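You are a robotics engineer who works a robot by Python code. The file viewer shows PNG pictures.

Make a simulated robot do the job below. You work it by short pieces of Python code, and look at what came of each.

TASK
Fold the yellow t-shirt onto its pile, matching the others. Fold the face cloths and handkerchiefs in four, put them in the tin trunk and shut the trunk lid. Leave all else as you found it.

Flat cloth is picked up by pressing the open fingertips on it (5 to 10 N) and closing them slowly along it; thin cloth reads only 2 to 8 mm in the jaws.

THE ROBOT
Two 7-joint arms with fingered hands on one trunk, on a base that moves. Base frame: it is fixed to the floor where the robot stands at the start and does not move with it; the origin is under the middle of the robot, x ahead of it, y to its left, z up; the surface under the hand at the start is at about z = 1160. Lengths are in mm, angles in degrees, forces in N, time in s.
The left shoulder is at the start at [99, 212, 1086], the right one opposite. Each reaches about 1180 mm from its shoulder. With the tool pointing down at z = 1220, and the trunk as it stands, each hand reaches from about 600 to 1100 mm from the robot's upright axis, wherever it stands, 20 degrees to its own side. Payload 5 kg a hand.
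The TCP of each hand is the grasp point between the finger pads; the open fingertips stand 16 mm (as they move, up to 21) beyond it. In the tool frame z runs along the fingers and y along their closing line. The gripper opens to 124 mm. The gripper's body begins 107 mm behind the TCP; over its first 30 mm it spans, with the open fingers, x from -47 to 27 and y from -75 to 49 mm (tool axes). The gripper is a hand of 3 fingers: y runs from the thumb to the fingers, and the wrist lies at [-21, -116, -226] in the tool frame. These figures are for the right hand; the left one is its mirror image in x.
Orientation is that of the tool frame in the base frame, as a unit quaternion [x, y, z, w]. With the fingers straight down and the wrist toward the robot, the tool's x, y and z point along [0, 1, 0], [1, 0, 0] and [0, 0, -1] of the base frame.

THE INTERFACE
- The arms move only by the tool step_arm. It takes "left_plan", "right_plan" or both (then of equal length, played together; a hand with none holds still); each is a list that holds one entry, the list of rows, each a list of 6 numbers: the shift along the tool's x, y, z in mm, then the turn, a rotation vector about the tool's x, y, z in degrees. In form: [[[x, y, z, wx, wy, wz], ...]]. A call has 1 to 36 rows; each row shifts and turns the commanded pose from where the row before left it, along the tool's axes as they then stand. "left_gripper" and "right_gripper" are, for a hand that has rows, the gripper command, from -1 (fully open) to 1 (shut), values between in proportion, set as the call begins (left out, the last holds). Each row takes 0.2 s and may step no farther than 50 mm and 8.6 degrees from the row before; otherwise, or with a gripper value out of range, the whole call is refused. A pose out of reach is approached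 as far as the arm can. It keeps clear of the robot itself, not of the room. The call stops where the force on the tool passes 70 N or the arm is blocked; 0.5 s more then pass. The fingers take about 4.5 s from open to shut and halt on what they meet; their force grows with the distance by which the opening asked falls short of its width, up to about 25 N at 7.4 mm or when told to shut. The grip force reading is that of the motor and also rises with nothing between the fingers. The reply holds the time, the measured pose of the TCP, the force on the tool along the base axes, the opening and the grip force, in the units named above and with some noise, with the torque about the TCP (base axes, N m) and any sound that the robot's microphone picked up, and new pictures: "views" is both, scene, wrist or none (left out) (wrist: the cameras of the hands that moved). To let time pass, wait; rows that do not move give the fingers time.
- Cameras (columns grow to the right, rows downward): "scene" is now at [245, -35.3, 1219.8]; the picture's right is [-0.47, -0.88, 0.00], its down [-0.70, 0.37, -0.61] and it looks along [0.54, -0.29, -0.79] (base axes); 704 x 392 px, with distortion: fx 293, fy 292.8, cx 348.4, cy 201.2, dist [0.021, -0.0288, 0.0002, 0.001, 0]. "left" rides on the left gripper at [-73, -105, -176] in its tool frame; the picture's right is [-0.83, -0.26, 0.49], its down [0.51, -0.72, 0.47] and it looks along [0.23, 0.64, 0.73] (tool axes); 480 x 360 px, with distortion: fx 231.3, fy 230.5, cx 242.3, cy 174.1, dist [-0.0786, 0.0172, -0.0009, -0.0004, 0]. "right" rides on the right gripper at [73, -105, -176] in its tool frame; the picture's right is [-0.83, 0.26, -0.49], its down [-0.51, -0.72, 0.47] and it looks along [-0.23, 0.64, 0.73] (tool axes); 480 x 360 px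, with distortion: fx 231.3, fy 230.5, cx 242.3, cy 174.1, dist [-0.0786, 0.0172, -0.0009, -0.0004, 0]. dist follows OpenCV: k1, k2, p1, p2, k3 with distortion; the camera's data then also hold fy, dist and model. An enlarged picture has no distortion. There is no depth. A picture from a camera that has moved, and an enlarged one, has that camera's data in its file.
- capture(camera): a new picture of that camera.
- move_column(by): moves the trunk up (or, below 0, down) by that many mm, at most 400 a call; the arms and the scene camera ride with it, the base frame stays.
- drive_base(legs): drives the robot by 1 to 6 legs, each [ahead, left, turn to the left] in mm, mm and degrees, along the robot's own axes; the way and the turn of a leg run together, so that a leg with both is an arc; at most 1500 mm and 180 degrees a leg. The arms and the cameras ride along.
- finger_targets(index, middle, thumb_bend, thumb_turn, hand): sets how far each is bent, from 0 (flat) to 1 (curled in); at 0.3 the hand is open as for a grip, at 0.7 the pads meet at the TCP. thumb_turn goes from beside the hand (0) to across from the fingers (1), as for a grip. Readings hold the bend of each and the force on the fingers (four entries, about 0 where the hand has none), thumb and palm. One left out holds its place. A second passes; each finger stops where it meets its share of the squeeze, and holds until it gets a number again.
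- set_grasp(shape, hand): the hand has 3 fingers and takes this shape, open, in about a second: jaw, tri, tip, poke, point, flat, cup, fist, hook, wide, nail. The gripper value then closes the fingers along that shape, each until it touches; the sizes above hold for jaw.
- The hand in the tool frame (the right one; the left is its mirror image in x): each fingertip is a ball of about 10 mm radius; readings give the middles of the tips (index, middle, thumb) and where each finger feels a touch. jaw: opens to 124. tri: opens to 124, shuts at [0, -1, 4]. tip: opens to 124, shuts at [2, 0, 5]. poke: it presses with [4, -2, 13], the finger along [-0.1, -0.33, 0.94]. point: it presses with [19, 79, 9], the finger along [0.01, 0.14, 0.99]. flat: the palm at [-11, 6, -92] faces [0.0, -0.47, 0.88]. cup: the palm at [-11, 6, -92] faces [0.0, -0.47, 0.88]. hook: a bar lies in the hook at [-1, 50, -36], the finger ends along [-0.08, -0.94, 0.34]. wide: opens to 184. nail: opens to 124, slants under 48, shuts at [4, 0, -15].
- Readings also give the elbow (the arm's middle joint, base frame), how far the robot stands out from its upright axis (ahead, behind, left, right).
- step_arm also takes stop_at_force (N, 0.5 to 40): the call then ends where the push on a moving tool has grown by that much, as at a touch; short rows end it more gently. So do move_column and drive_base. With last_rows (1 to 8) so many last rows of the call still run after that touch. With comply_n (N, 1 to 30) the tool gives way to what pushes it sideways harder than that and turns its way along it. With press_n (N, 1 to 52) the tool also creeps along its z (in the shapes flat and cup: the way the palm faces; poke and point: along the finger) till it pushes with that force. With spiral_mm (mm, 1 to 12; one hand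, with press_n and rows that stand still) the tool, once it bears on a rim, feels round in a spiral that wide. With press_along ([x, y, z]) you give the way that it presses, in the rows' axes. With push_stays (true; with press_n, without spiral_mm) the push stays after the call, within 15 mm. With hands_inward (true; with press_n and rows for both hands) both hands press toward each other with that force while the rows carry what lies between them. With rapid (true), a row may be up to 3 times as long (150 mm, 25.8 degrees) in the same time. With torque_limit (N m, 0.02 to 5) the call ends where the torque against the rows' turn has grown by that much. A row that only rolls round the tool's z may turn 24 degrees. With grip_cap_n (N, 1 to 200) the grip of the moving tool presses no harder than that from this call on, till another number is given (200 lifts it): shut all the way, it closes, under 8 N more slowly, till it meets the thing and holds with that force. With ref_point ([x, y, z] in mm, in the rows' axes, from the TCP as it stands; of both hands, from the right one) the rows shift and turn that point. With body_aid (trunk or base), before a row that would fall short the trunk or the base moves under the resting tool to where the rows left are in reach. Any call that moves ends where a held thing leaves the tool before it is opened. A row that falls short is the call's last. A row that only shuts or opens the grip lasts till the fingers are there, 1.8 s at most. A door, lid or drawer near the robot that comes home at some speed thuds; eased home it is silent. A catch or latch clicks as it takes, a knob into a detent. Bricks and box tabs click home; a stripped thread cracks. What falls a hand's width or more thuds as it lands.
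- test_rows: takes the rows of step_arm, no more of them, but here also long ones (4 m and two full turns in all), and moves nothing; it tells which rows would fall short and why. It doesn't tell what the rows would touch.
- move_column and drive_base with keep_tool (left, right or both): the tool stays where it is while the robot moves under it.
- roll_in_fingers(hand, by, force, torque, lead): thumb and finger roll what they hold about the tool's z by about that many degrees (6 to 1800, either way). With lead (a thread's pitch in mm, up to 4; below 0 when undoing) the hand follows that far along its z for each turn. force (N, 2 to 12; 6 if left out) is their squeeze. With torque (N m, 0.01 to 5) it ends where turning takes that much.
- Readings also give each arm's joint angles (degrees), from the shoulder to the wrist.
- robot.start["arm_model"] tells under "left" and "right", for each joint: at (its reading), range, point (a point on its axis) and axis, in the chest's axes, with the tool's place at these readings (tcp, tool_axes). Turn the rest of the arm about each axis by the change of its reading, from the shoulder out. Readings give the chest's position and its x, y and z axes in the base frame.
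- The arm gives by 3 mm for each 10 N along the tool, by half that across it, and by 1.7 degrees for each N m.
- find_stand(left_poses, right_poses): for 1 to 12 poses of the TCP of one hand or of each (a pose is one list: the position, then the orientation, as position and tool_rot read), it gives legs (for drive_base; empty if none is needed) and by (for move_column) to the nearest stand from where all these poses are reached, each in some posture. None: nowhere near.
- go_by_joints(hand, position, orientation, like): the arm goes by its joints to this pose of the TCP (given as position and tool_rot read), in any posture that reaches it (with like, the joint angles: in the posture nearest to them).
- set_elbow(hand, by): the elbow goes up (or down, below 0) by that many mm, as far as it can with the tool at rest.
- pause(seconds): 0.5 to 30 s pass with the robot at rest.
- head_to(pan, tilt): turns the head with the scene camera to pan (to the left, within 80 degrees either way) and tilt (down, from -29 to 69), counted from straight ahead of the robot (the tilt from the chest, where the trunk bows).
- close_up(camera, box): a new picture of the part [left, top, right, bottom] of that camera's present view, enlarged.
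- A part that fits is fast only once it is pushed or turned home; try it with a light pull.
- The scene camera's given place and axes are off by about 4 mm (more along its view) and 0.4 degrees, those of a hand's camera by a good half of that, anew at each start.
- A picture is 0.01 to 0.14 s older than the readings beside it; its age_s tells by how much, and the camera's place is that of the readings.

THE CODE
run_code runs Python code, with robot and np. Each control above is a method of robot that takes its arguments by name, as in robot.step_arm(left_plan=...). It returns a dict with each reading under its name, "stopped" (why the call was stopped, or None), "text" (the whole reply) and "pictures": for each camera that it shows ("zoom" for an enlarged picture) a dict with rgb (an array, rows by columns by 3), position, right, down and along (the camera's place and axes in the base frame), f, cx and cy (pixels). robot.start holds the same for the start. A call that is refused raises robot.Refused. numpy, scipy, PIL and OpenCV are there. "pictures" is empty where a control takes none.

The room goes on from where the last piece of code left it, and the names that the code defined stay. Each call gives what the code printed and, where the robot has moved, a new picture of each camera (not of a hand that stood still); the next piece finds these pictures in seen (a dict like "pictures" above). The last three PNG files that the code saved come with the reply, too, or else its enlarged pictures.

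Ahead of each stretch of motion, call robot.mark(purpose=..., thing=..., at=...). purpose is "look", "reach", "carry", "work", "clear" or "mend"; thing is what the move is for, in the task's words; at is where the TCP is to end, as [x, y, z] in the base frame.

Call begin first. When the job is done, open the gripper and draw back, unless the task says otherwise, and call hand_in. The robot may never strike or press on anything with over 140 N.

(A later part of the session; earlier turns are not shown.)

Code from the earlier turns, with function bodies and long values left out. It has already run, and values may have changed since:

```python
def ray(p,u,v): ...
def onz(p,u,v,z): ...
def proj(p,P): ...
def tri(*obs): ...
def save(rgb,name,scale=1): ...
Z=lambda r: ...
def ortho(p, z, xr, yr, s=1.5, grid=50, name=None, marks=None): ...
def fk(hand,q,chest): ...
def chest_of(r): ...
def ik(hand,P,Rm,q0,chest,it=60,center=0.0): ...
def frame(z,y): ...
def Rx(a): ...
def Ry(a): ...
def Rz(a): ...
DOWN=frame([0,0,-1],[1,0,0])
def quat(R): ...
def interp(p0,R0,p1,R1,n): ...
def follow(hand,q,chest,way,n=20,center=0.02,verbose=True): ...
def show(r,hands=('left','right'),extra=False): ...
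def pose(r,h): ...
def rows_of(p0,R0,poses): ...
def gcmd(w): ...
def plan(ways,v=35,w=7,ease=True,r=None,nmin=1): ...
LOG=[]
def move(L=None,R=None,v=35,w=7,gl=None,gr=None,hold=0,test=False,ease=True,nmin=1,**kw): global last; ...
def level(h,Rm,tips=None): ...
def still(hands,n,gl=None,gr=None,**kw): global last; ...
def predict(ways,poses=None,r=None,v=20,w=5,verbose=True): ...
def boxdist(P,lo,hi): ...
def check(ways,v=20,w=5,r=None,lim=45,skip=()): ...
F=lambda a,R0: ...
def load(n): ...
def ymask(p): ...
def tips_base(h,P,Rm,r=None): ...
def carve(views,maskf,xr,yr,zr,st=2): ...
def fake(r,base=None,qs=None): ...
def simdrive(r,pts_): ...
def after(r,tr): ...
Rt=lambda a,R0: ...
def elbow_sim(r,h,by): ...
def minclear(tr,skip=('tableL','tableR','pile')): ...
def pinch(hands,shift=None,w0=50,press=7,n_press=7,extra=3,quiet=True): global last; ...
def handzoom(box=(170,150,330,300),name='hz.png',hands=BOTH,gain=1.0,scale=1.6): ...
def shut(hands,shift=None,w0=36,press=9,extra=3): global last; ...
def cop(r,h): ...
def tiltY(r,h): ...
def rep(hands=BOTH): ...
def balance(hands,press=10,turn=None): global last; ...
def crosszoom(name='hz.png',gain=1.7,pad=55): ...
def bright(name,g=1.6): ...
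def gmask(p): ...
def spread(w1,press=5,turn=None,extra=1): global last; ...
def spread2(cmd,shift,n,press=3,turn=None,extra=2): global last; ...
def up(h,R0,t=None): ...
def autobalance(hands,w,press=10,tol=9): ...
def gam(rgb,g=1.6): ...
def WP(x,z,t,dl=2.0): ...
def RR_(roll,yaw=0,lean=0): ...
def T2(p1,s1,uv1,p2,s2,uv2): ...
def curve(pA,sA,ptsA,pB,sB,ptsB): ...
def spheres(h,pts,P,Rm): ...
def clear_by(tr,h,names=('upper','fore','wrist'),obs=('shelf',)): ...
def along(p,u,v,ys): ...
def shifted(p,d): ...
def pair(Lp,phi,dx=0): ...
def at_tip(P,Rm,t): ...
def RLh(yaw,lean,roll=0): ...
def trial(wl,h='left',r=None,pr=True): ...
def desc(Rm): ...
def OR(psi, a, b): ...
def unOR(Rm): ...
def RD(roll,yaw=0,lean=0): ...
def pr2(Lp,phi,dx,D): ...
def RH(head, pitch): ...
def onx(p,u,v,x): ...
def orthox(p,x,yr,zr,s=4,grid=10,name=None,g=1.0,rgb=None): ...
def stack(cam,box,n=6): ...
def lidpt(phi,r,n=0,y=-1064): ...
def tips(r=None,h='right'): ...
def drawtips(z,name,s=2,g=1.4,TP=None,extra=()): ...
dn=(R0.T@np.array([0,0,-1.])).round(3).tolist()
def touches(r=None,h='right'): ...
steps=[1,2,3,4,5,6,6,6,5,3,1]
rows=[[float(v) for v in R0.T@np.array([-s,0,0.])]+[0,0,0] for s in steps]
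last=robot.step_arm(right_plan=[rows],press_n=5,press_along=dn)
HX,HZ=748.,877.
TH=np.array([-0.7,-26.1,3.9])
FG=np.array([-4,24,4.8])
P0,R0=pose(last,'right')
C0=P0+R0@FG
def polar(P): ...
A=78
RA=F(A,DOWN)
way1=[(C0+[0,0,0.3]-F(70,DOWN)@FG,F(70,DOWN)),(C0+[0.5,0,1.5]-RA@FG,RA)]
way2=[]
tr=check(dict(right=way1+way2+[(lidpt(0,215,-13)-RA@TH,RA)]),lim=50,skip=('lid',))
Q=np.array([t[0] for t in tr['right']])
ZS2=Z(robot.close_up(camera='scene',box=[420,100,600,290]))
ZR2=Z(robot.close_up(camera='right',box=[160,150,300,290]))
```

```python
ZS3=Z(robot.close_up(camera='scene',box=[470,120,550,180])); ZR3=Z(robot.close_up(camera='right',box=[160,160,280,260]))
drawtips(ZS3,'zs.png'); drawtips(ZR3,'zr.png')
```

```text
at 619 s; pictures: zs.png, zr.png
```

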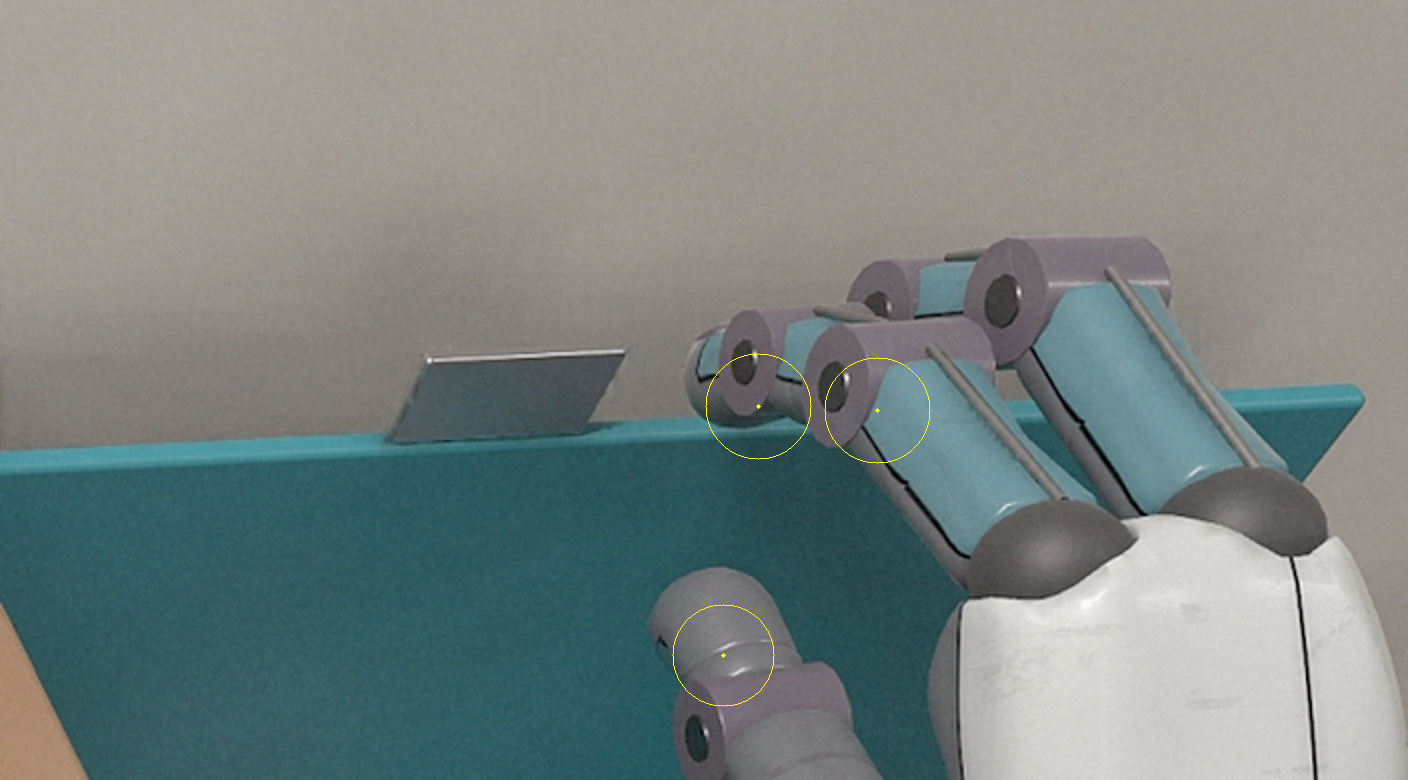

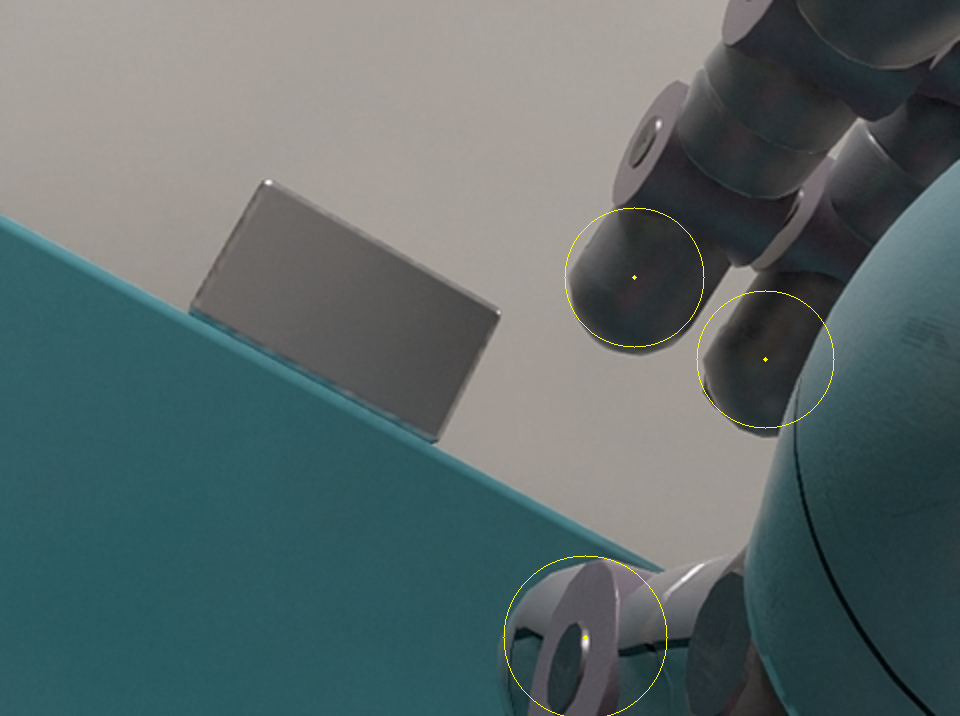

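```python
dS=np.array([21,30]); dR=np.array([-4,-8])
TB={}
for nm,a,b in (('TL',(430,360),(267,183)),('TR',(624,352),(499,313)),('BR',(584,431),(434,440)),('BL',(397,440),(194,310))):
    P,e=tri((ZS3,*((np.array(a)+dS)/2)),(ZR3,*((np.array(b)+dR)/2))); TB[nm]=P; print(nm,P.round(1),e,polar(P))
```

```text
TL [  724.  -1045.4  1093.7] [0.9, 0.9] (83.7, 218.0)
TR [  724.7 -1083.9  1093.5] [0.7, 0.7] (83.9, 217.7)
BR [  726.7 -1084.1  1073.2] [1.3, 1.3] (83.8, 197.4)
BL [  725.2 -1045.8  1073.5] [1.6, 1.6] (83.4, 197.9)
at 619 s; pictures: none, as the robot has not moved
```

```python
FG=np.array([-4,24.5,5.2])
def byf(p,a): Rm=F(a,DOWN); return (np.array(p,float)-Rm@FG,Rm)
wayH=[byf((719,-1088,1110),69),byf((737,-1067,1107),58),byf((741.5,-1066,1098),56)]
wayA=[byf(lidpt(phi,r,12.5,-1066),a) for phi,r,a in ((81,219,56),(72,217,58),(63,215.5,60))]
for p,Rm in wayH+wayA: print(p.round(),'thumb',(p+Rm@TH).round(),polar(p+Rm@TH))
tr=check(dict(right=wayH+wayA),lim=50,skip=('lid',))
robot.mark(purpose='reach',thing='trunk lid',at=[float(round(v)) for v in wayH[-1][0]])
move(R=wayH,v=[14,12,6],w=5)
show(last,['right']); print(tips().round(1)); print(touches())
ZS2=Z(robot.close_up(camera='scene',box=[460,110,560,190])); save(gam(ZS2['rgb'],1.3),'zs.png',2)
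ZR2=Z(robot.close_up(camera='right',box=[180,160,300,280])); drawtips(ZR2,'zr.png')
```

```text
[  705. -1084.  1089.] thumb [  700. -1085.  1063.] (75.4, 192.4)
[  720. -1063.  1089.] thumb [  709. -1064.  1065.] (78.3, 191.8)
[  723. -1062.  1081.] thumb [  712. -1063.  1057.] (78.7, 183.3)
[  708. -1062.  1078.] thumb [  697. -1063.  1054.] (73.8, 184.3)
[  675. -1062.  1069.] thumb [  665. -1063.  1045.] (63.7, 187.4)
[  645. -1062.  1056.] thumb [  635. -1063.  1032.] (53.8, 191.5)
right 10 rows; end q [  8.  77. -30. 122. -60. -49. 124.] elb [   63. -1330.  1235.] err 0.0 minmargin J4 22 | near: {'wall': (13, 'fingers', 4)}
  arm-arm (407, 'knuckle', 'cam', 8)
t 620.9 stopped: None
  right pos [724.1, -1062.3, 1080.5] F [0.1, 0.2, -0.2] w 29.9 gf 0.1 ff [0.0, 0.0, 0.0, 0.1, 0.0, 0.0]
     q [23.3, 71.3, -33.4, 116.3, -43.1, -38.7, 109.4] elb [104.9, -1314.0, 1198.8] tips [[7.4, 25.1, 5.6], [-15.5, 23.9, 5.2], [-0.7, -26.1, 3.9]]
   right joints allow a turn about the tool's z of : [200.0, -40.0]
   stops so far : 2
[[  742.9 -1055.1  1098.2]
 [  741.7 -1078.   1097.3]
 [  712.7 -1062.9  1056.7]]
[]
at 621 s; pictures: scene, right, zs.png, zr.png
```

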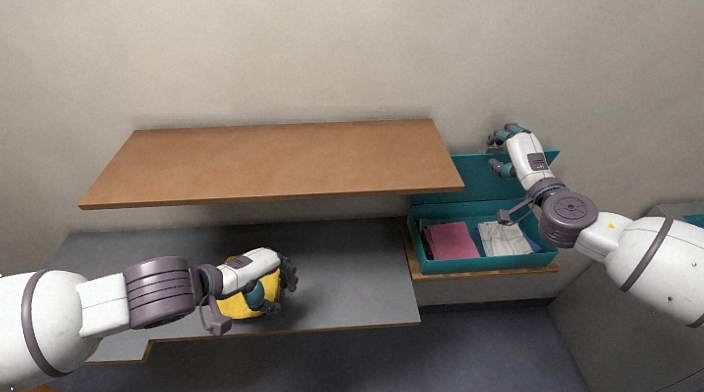

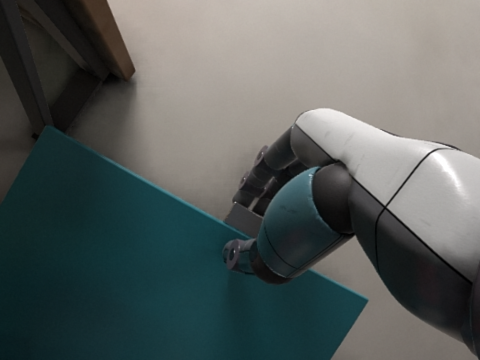

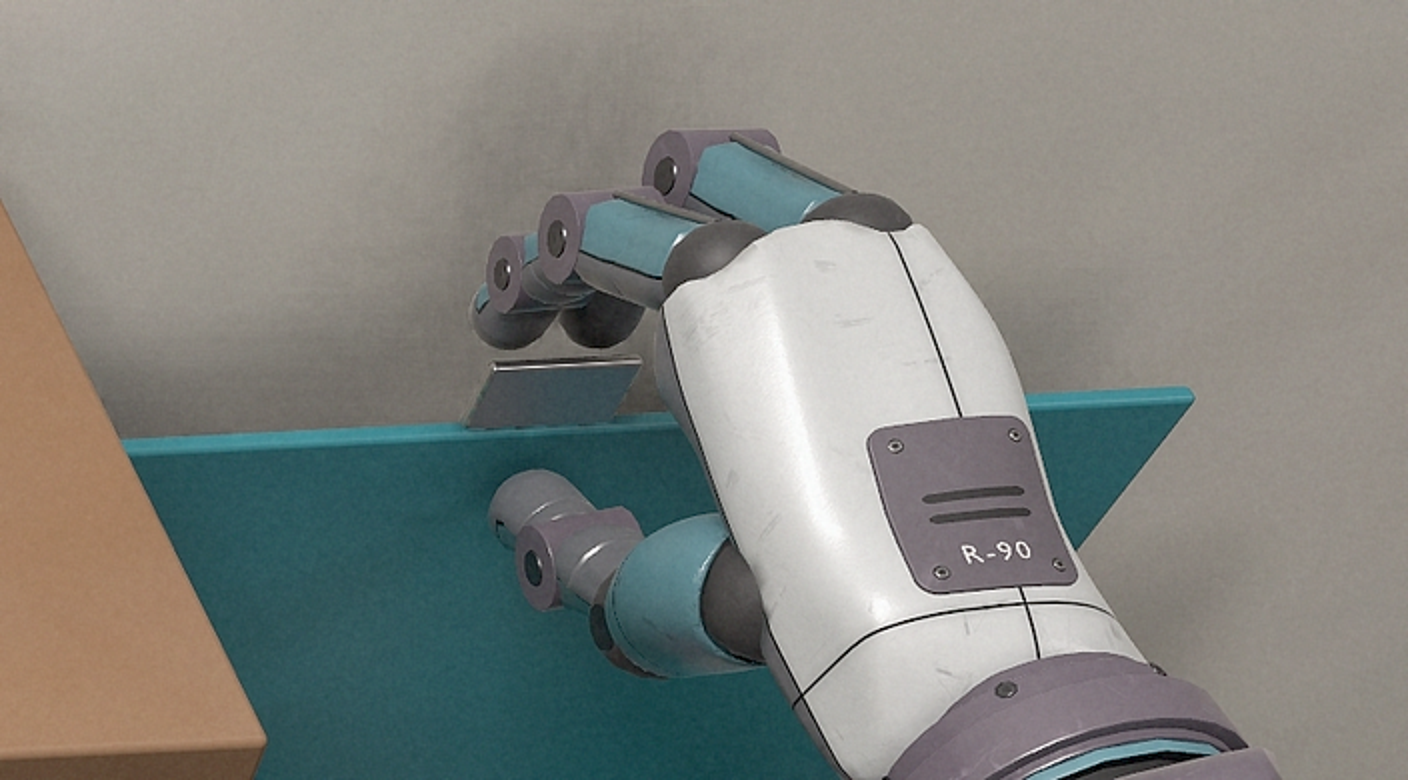

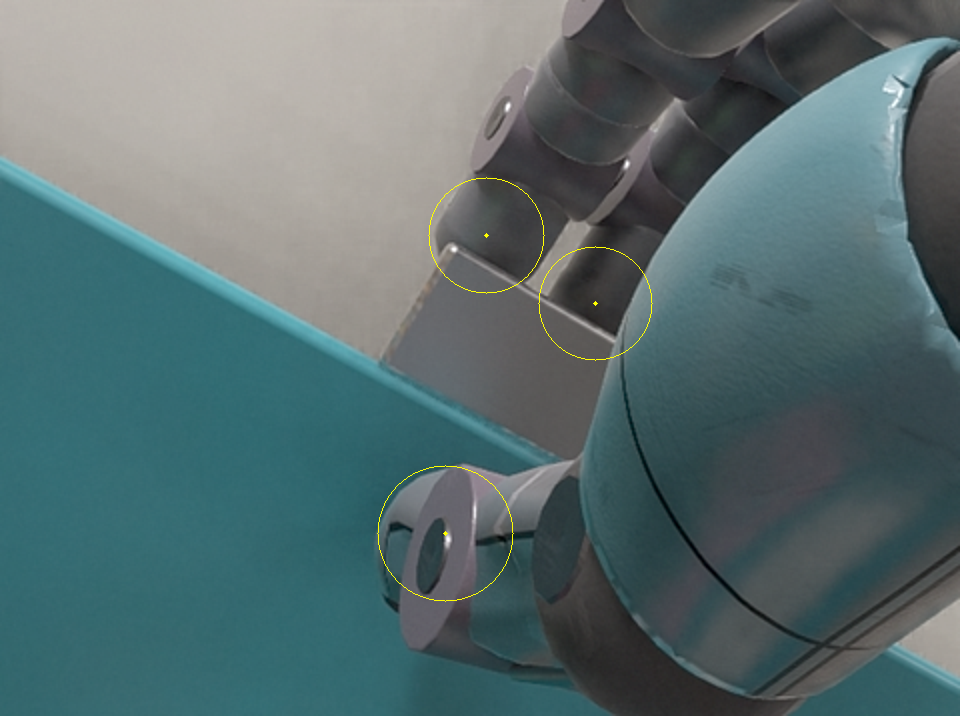

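```python
robot.mark(purpose='work',thing='trunk lid',at=[645,-1062,1056])
move(R=wayA,v=11,w=4)
show(last,['right']); print(tips().round(1)); print(touches(),[polar(t) for t in touches() if t is not None])
ZS2=Z(robot.close_up(camera='scene',box=[420,110,600,290])); save(gam(ZS2['rgb'],1.3),'zs.png',2)
ZR2=Z(robot.close_up(camera='right',box=[160,160,300,290])); drawtips(ZR2,'zr.png',g=1.7)
```

```text
t 623.0 stopped: None
  right pos [644.0, -1062.6, 1056.4] F [-0.6, 0.2, -0.5] w 29.9 gf 0.0 ff [0.0, 0.1, 0.0, 0.1, 0.6, 0.0]
     q [9.1, 78.0, -31.6, 122.2, -60.3, -49.2, 125.3] elb [65.8, -1331.2, 1241.1] tips [[7.4, 25.1, 5.6], [-14.5, 25.6, 4.6], [-0.7, -26.1, 3.9]]
   right_touch : [None, None, [0.6, -16.5, 7.7]]
   right joints allow a turn about the tool's z of : [160.0, -60.0]
   stops so far : 2
[[  661.3 -1055.1  1075.4]
 [  660.8 -1077.   1076.3]
 [  634.4 -1063.4  1031.8]]
[None, None, array([  642.5, -1062. ,  1038.3])] [(56.8, 192.7)]
at 623 s; pictures: scene, right, zs.png, zr.png
```

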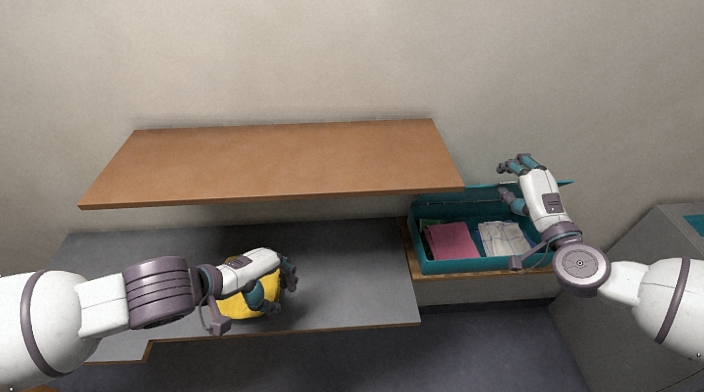

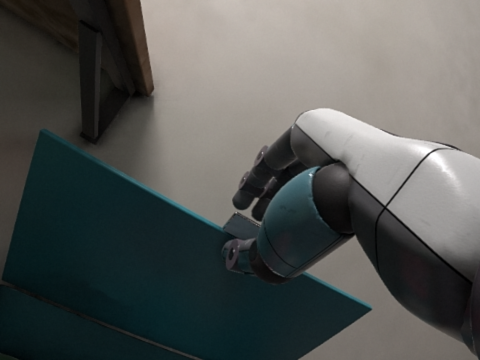

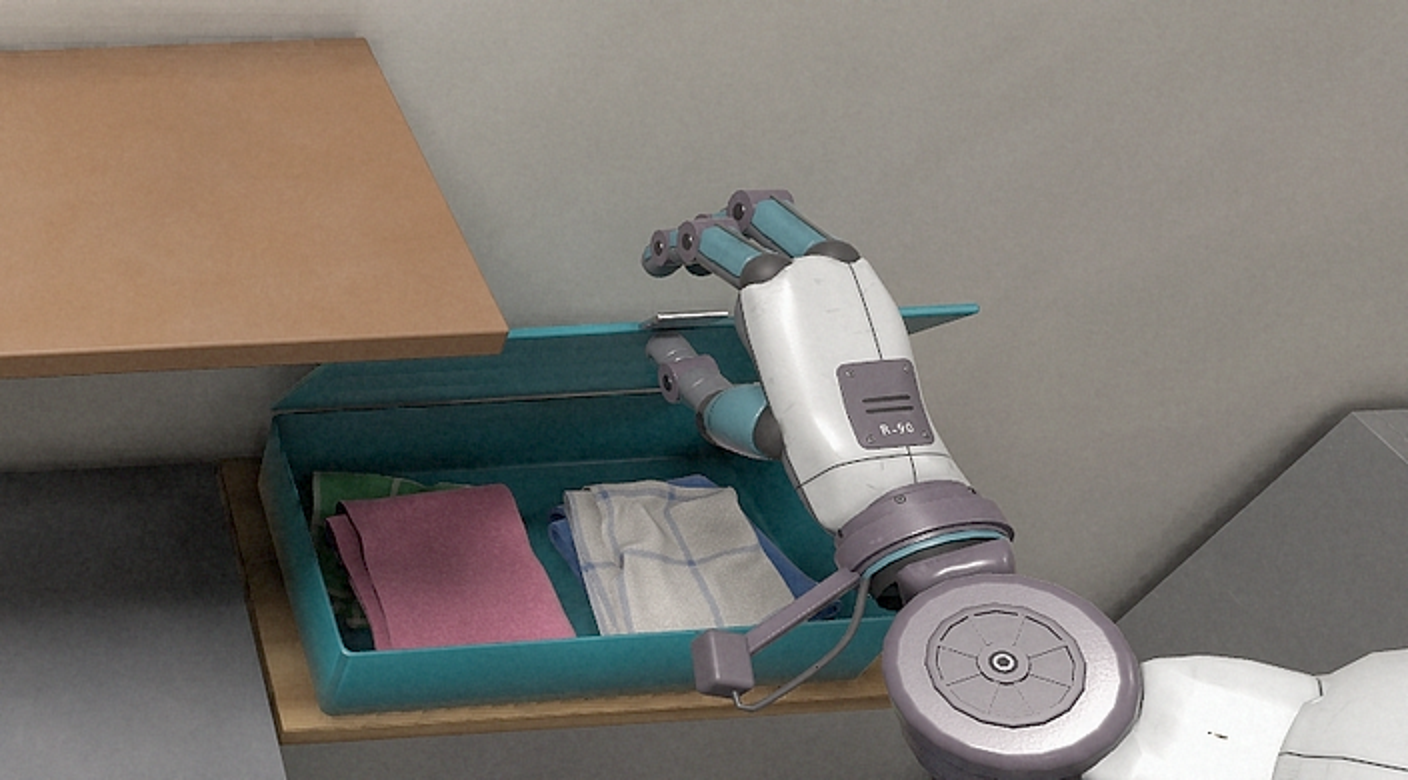

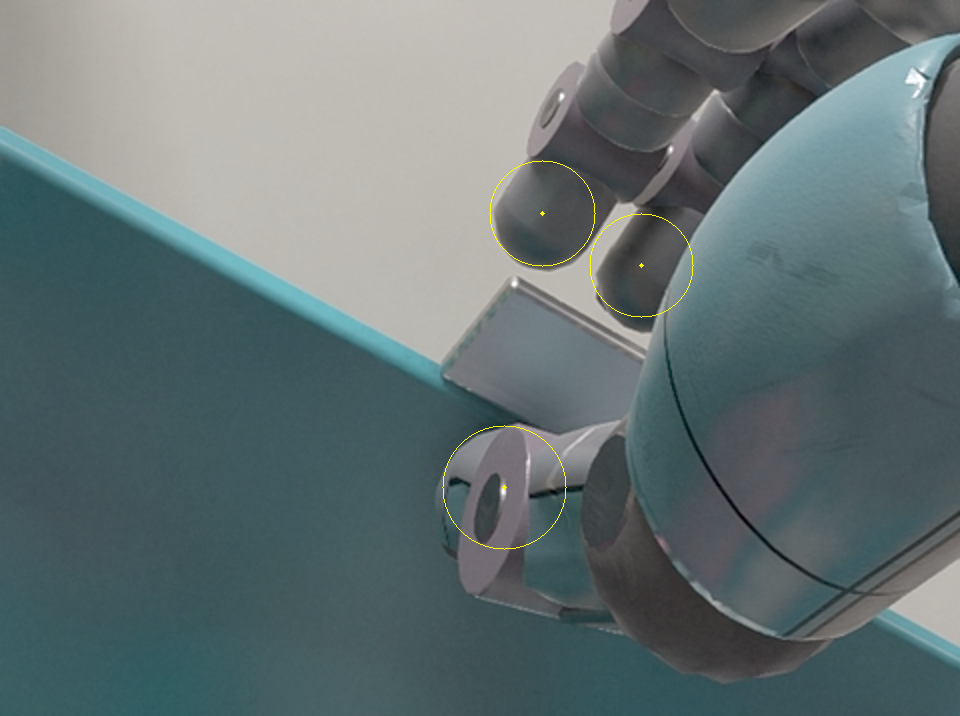

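```python
def byt(p,a): Rm=F(a,DOWN); return (np.array(p,float)-Rm@TH,Rm)
wayB=[byt(lidpt(phi,r,-13,-1064),a) for phi,r,a in ((49,198,61),(39,204,63),(27,207,65),(13,209,67))]
tr=check(dict(right=wayB),lim=50,skip=('lid',))
robot.mark(purpose='work',thing='trunk lid',at=[float(round(v)) for v in wayB[-1][0]])
move(R=wayB,v=14,w=4)
show(last,['right']); print(tips().round(1)); print(touches(),[polar(t) for t in touches() if t is not None])
ZS4=Z(robot.close_up(camera='scene',box=[410,190,600,300])); drawtips(ZS4,'zs.png',g=1.4)
ZR4=Z(robot.close_up(camera='right',box=[150,170,310,310])); drawtips(ZR4,'zr.png',g=1.7)
```

```text
right 9 rows; end q [ -2.  72. -39. 115. -87. -64. 140.] elb [   27. -1314.  1186.] err 0.0 minmargin J4 21 | near: {'trF': (27, 'thumbtip', 8)}
  arm-arm (409, 'knuckle', 'cam', 0)
t 626.0 stopped: None
  right pos [548.6, -1063.3, 936.7] F [-0.9, -0.1, -1.2] w 31.2 gf 0.2 ff [0.1, 0.0, 0.1, 0.0, 1.1, 0.0]
     q [-2.6, 71.4, -37.6, 115.0, -86.7, -63.4, 139.3] elb [25.8, -1314.0, 1185.9] tips [[7.4, 25.1, 5.6], [-14.5, 25.6, 4.6], [-0.6, -26.7, 2.7]]
   right_touch : [None, None, [-0.6, -16.2, 1.2]]
   right joints allow a turn about the tool's z of : [210.0, -250.0]
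   stops so far : 2
[[  563.7 -1055.8   957.5]
 [  563.  -1077.7   958.4]
 [  540.5 -1064.    911.1]]
[None, None, array([  543.3, -1063.9,   921.3])] [(12.2, 209.4)]
at 626 s; pictures: scene, right, zs.png, zr.png
```

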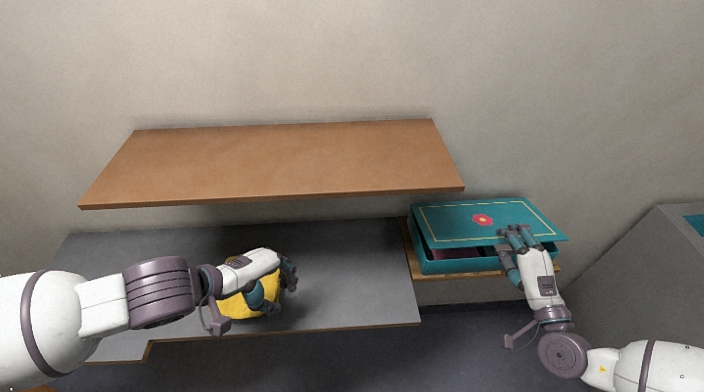

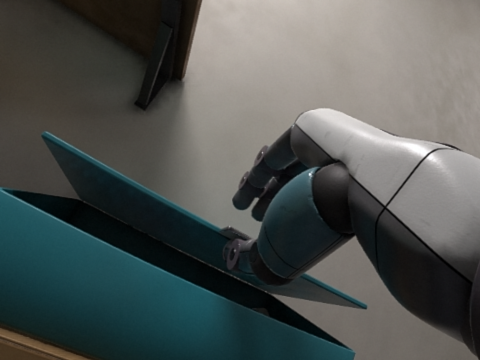

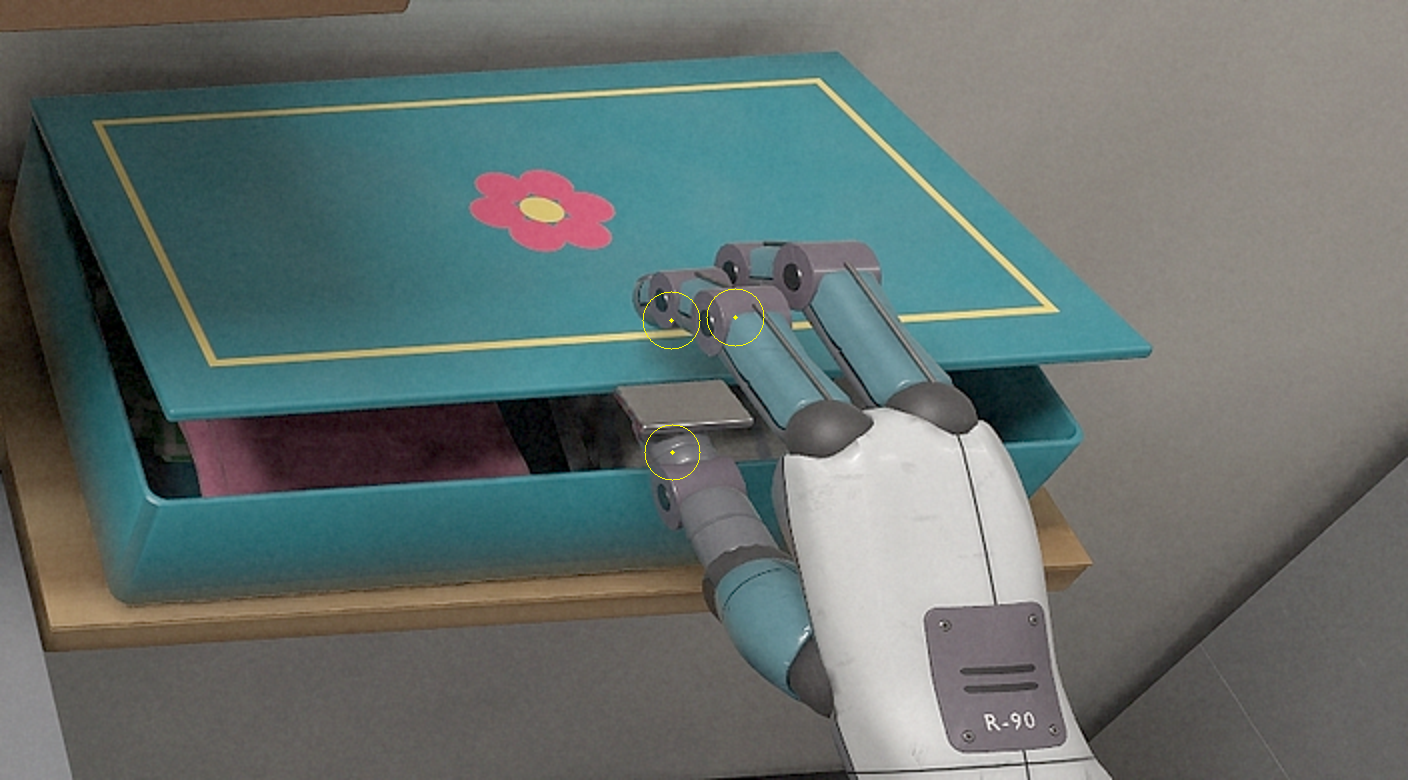

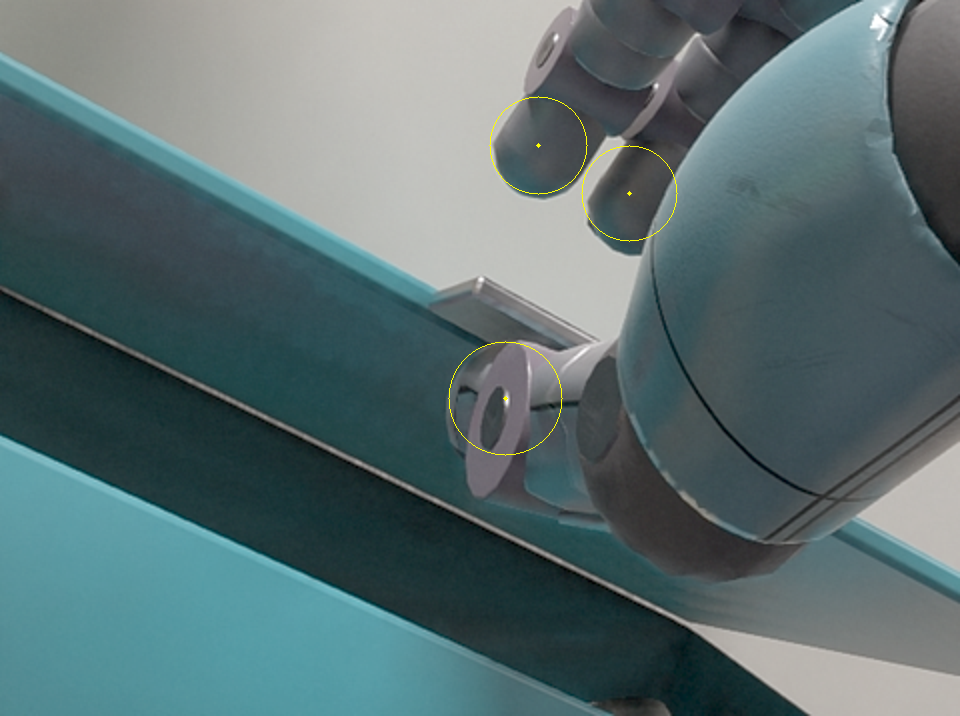

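```python
dS=np.array([11,16]); dR=np.array([-2,-4])
for nm,a,b in (('tab end L',(641,428),(481,281)),('tab base L',(616,390),(432,300))):
    P,e=tri((ZS4,*((np.array(a)+dS)/2)),(ZR4,*((np.array(b)+dR)/2))); print(nm,P.round(1),e,polar(P))
# front rim outer top edge: intersect the two viewing planes
def plane(z,a,b):
    o,r1=ray(z,*a); o,r2=ray(z,*b); n=np.cross(r1,r2); n/=np.linalg.norm(n); return n,n@o
def edge_at(y,pl1,pl2):
    A=np.array([pl1[0],pl2[0],[0,1,0]]); return np.linalg.solve(A,[pl1[1],pl2[1],y])
p1=plane(ZS4,(np.array([170,506])+dS)/2,(np.array([1070,444])+dS)/2); p2=plane(ZR4,(np.array([0,437])+dR)/2,(np.array([600,708])+dR)/2)
print('rim',edge_at(-1064,p1,p2).round(1),edge_at(-960,p1,p2).round(1))
p1=plane(ZS4,(np.array([176,412])+dS)/2,(np.array([1148,349])+dS)/2); p2=plane(ZR4,(np.array([0,55])+dR)/2,(np.array([960,575])+dR)/2)
E=edge_at(-1064,p1,p2); print('lid edge top',E.round(1),polar(E))
ZS5=Z(robot.close_up(camera='scene',box=[480,225,540,275])); drawtips(ZS5,'zs.png',g=1.4)
```

```text
tab end L [  534.4 -1048.3   926.6] [0.2, 0.2] (13.1, 219.3)
tab base L [  553.8 -1048.3   921.4] [1.1, 1.1] (12.9, 199.2)
rim [  549.6 -1064.    871.9] [ 547.5 -960.   872.3]
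lid edge top [  555.9 -1064.    922.7] (13.4, 197.5)
at 626 s; pictures: zs.png
```

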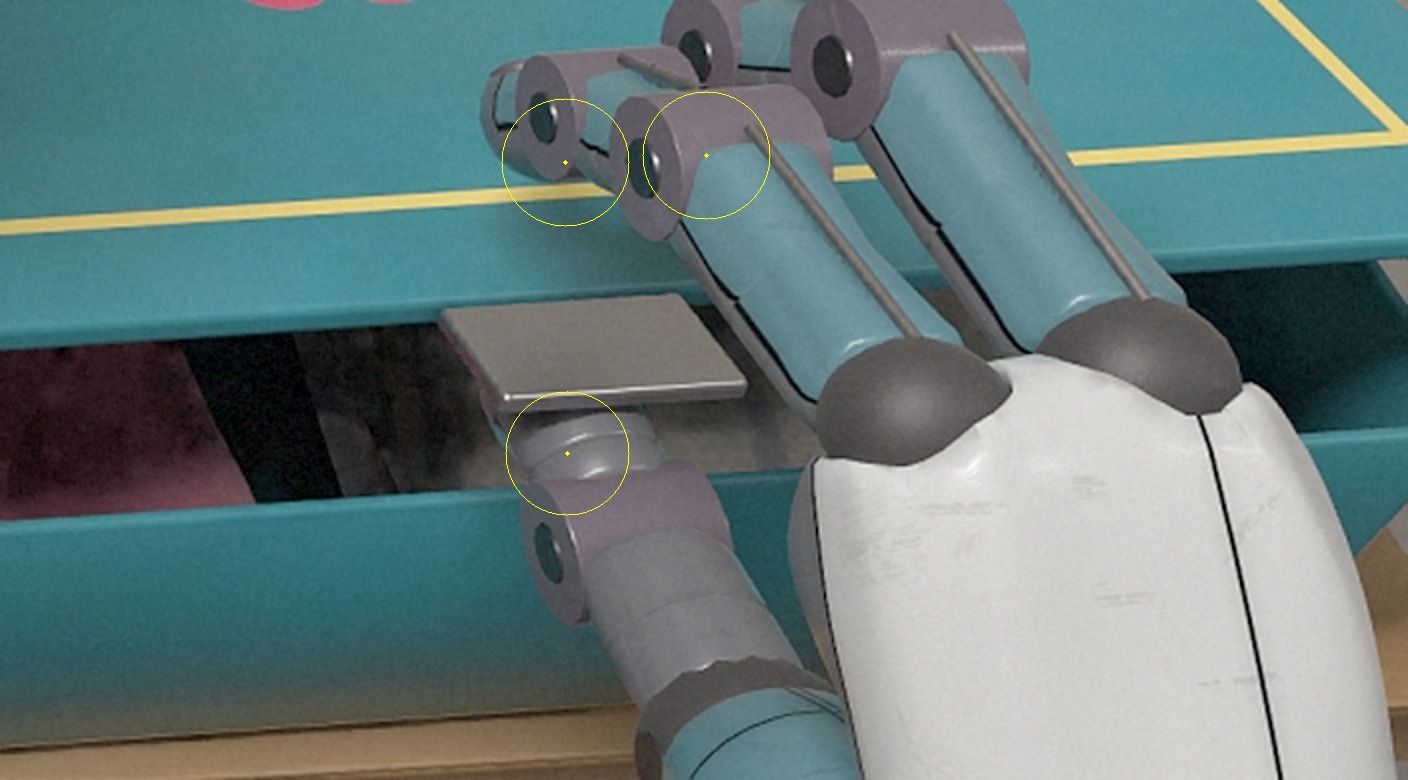

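```python
P0,R0=pose(last,'right'); RE=F(67,DOWN); THn=np.array([-0.6,-26.7,2.7])
th=[(539.3,907),(537.3,900),(535.4,892),(534.2,885),(533.7,879),(533.5,874),(533.4,870.5),(533.3,868),(533.3,866),(533.3,864),(533.3,862),(533.3,860),(533.3,857.5),(533.3,854.5),(533.3,852)]
poses=[(np.array([x,-1065,z])-RE@THn,RE) for x,z in th]
robot.mark(purpose='work',thing='trunk lid',at=[float(round(v)) for v in poses[-1][0]])
last=robot.step_arm(right_plan=[rows_of(P0,R0,poses)]); LOG.append(last)
show(last,['right']); print(tips().round(1)); print(touches()); print([l for l in last['text'].split('\n') if 'sound' in l or 'heard' in l])
ZS4=Z(robot.close_up(camera='scene',box=[400,190,590,300])); save(gam(ZS4['rgb'],1.3),'zs.png',2)
ZR4=Z(robot.close_up(camera='right',box=[130,150,290,290])); drawtips(ZR4,'zr.png',g=1.5)
```

```text
t 629.6 stopped: None
  right pos [541.2, -1064.3, 877.5] F [-0.4, 0.5, -0.2] w 29.9 gf 0.0 ff [0.1, 0.0, 0.0, 0.1, 0.0, 0.1]
     q [-0.9, 65.9, -40.8, 107.6, -93.1, -64.0, 143.3] elb [20.0, -1294.9, 1141.9] tips [[7.4, 25.1, 5.6], [-14.5, 25.6, 4.6], [0.3, -25.5, 4.6]]
   right joints allow a turn about the tool's z of : [230.0, -110.0]
   stops so far : 2
[[  556.1 -1056.8   898.4]
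 [  555.4 -1078.7   899.4]
 [  535.5 -1064.1   852.2]]
[]
[]
at 630 s; pictures: scene, right, zs.png, zr.png
```

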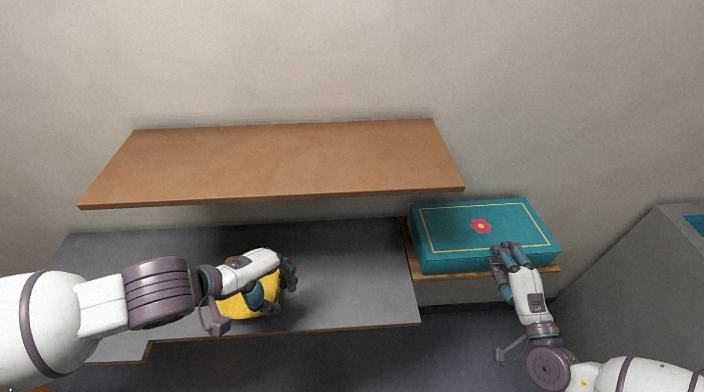

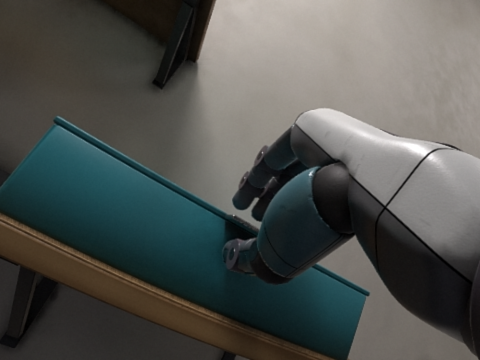

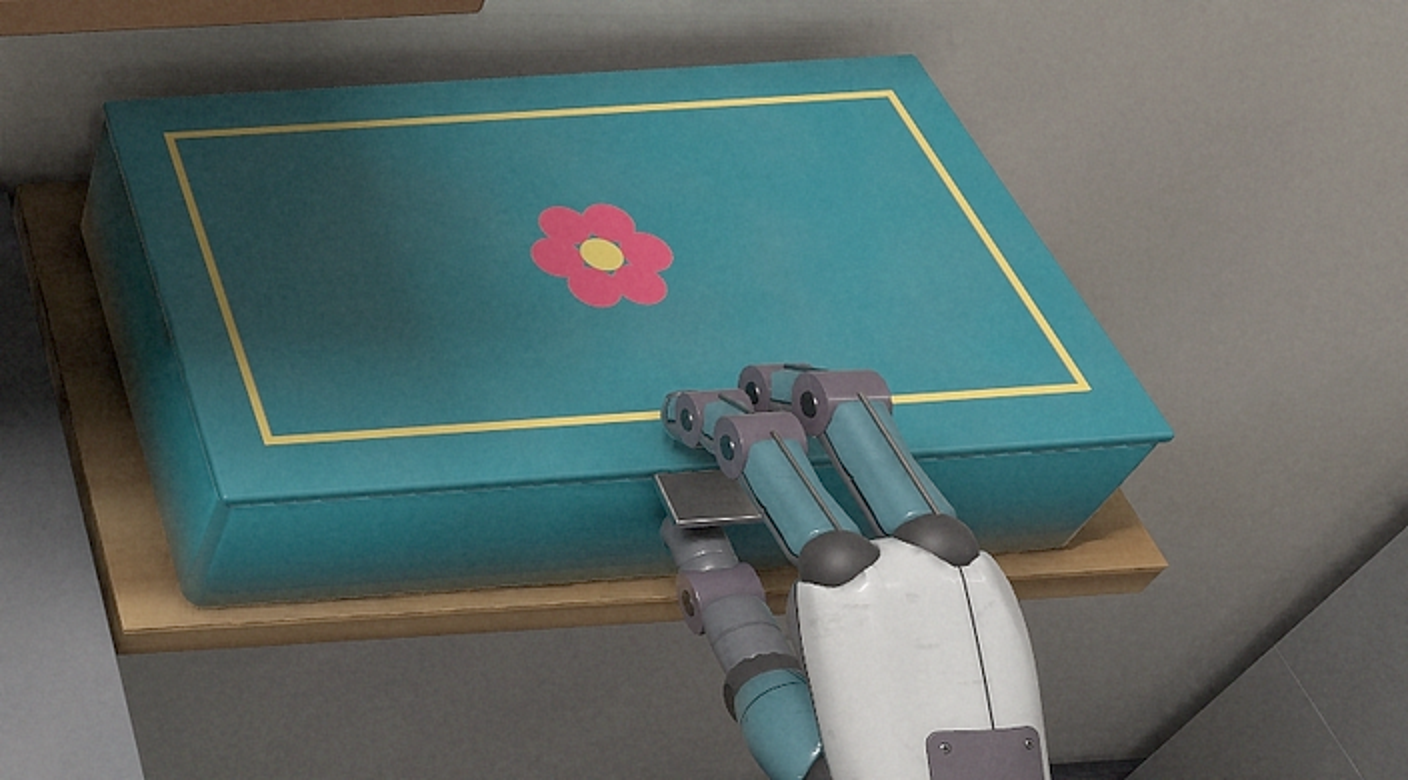

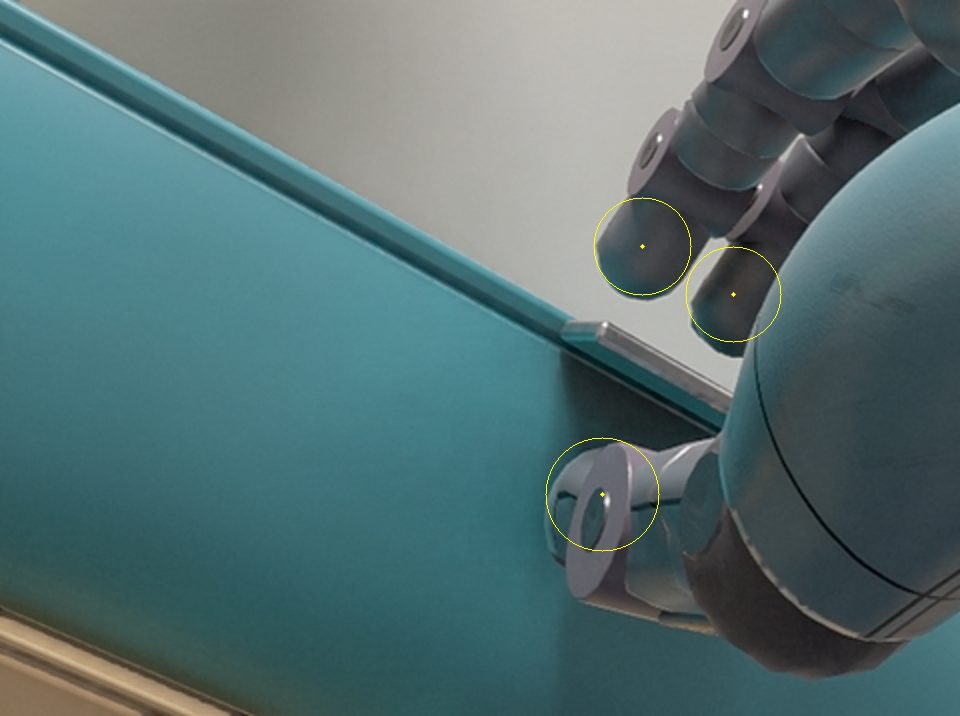

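```python
Za=Z(robot.close_up(camera='right',box=[30,100,110,160])); save(gam(Za['rgb'],1.6),'za.png',2)
Zb=Z(robot.close_up(camera='right',box=[310,255,390,315])); save(gam(Zb['rgb'],1.6),'zb.png',2)
Zc=Z(robot.close_up(camera='scene',box=[395,195,485,280])); save(gam(Zc['rgb'],1.6),'zc.png',2)
```

```text
at 630 s; pictures: za.png, zb.png, zc.png
```

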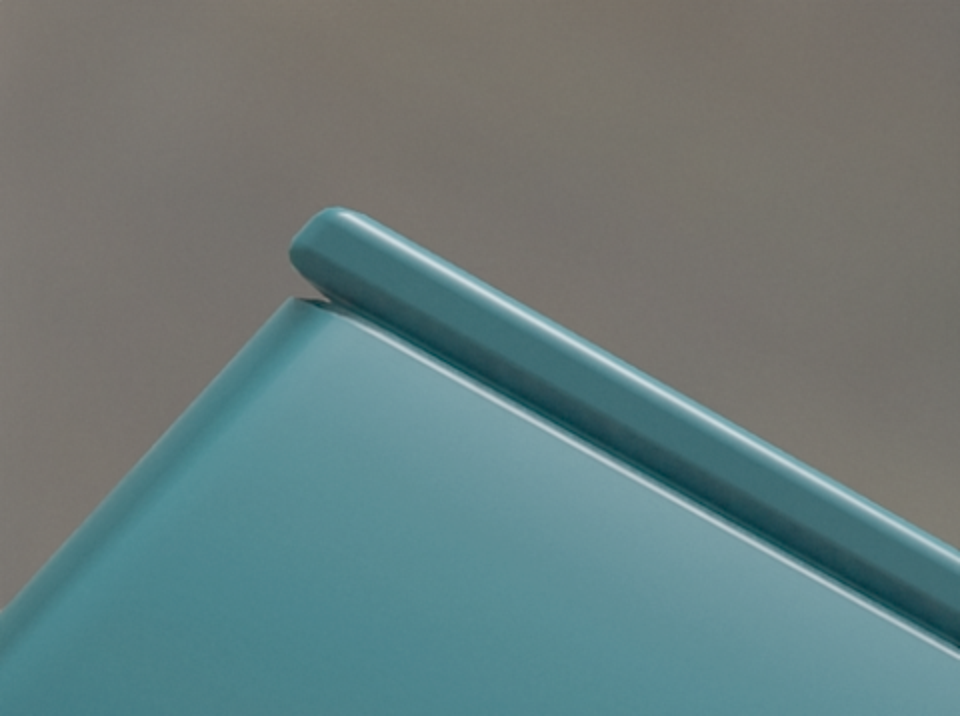

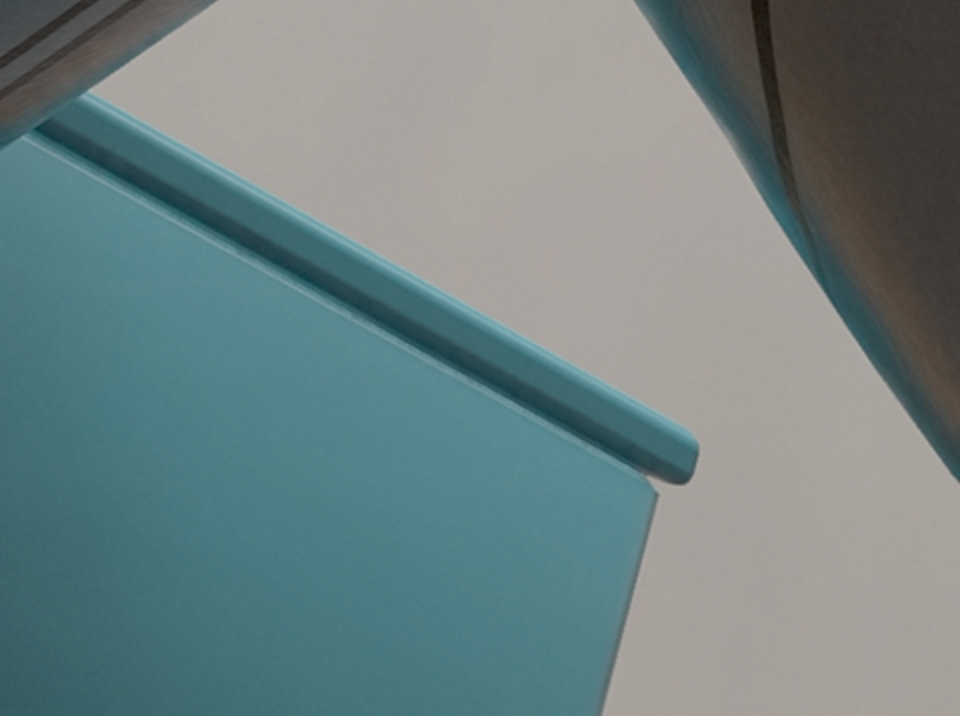

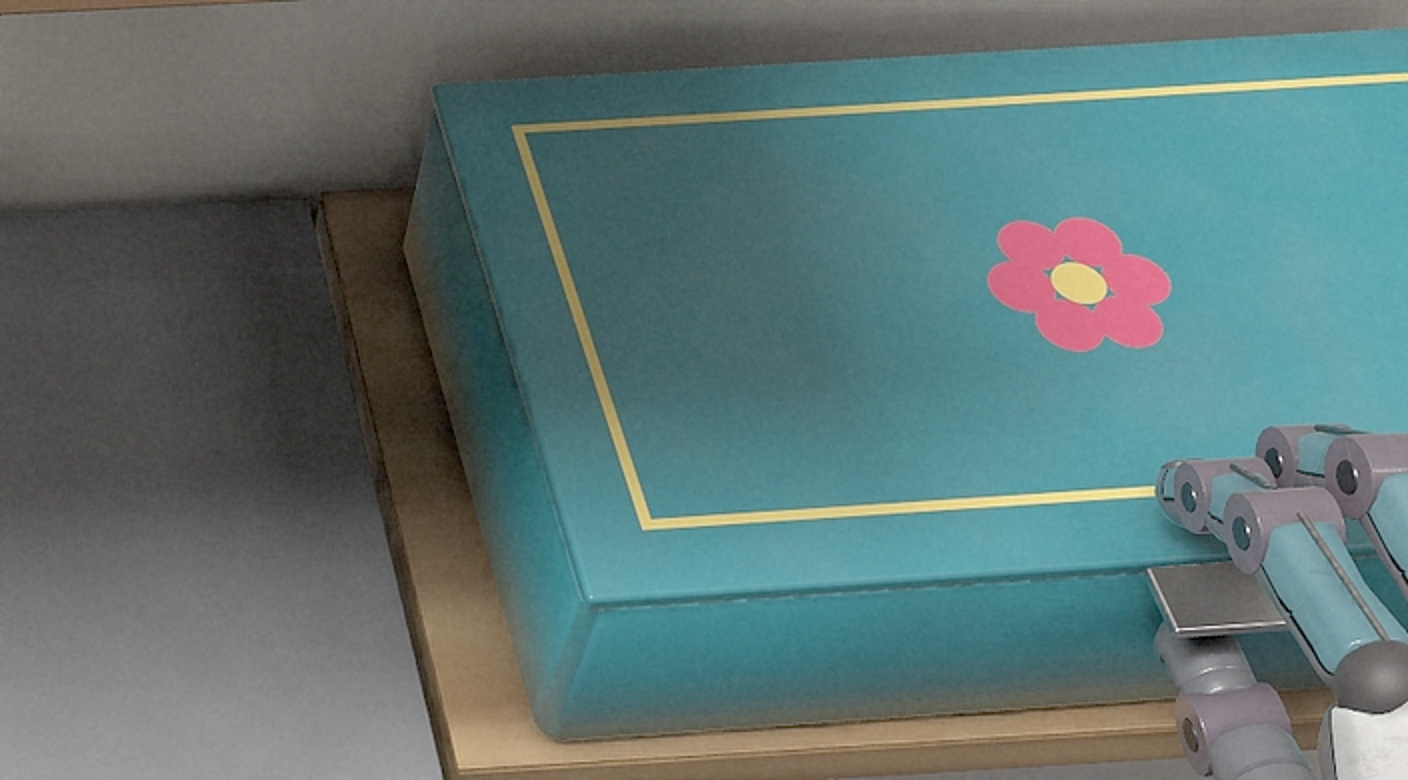

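```python
P0,R0=pose(last,'right')
robot.mark(purpose='work',thing='trunk lid',at=[540,-1064,864])
steps=[3,3,2.5,2,1.5,1.5,1,1,1,1,1,1,1]
rows=[[float(v) for v in R0.T@np.array([-0.4 if i<3 else 0,0,-s])]+[0,0,0] for i,s in enumerate(steps)]
last=robot.step_arm(right_plan=[rows],stop_at_force=8); LOG.append(last)
show(last,['right']); print(tips().round(1)); print(touches())
RCx=robot.capture(camera='right')['pictures']['right']
uv=proj(RCx,[548,-890,877])[0]; print(uv)
Za2=Z(robot.close_up(camera='right',box=[30,90,110,150])); save(gam(Za2['rgb'],1.6),'za.png',2)
Zc2=Z(robot.close_up(camera='scene',box=[395,195,485,280])); save(gam(Zc2['rgb'],1.6),'zc.png',2)
```

```text
t 632.2 stopped: stopped in row 10 (right hand): the force on the tool changed by as much as was asked; the commanded pose now lies on the row's line, as far along as the tool got
  right pos [540.4, -1064.0, 866.6] F [0.6, 0.1, 4.8] w 30.2 gf 0.0 ff [3.0, 2.3, 0.0, 0.0, 0.0, 0.1]
     q [-0.6, 64.6, -41.2, 105.9, -94.6, -64.2, 144.3] elb [18.0, -1290.0, 1132.1] tips [[7.4, 25.1, 5.6], [-16.3, 24.5, 5.0], [0.3, -25.5, 4.6]]
   right_touch : [[8.9, 18.7, 8.2], [-16.5, 17.6, 8.3], None]
   right joints allow a turn about the tool's z of : [230.0, -120.0]
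   stops so far : 2
   stopped in row 10 (right hand) : the force on the tool changed by as much as was asked; the commanded pose now lies on the row's line, as far along as the tool got
[[  555.2 -1056.5   887.6]
 [  554.4 -1080.2   887.4]
 [  534.9 -1063.8   841.3]]
[array([  555.1, -1055. ,   880.7]), array([  554.8, -1080.4,   879.7]), None]
[ 70.5 111.9]
at 632 s; pictures: scene, right, za.png, zc.png
```

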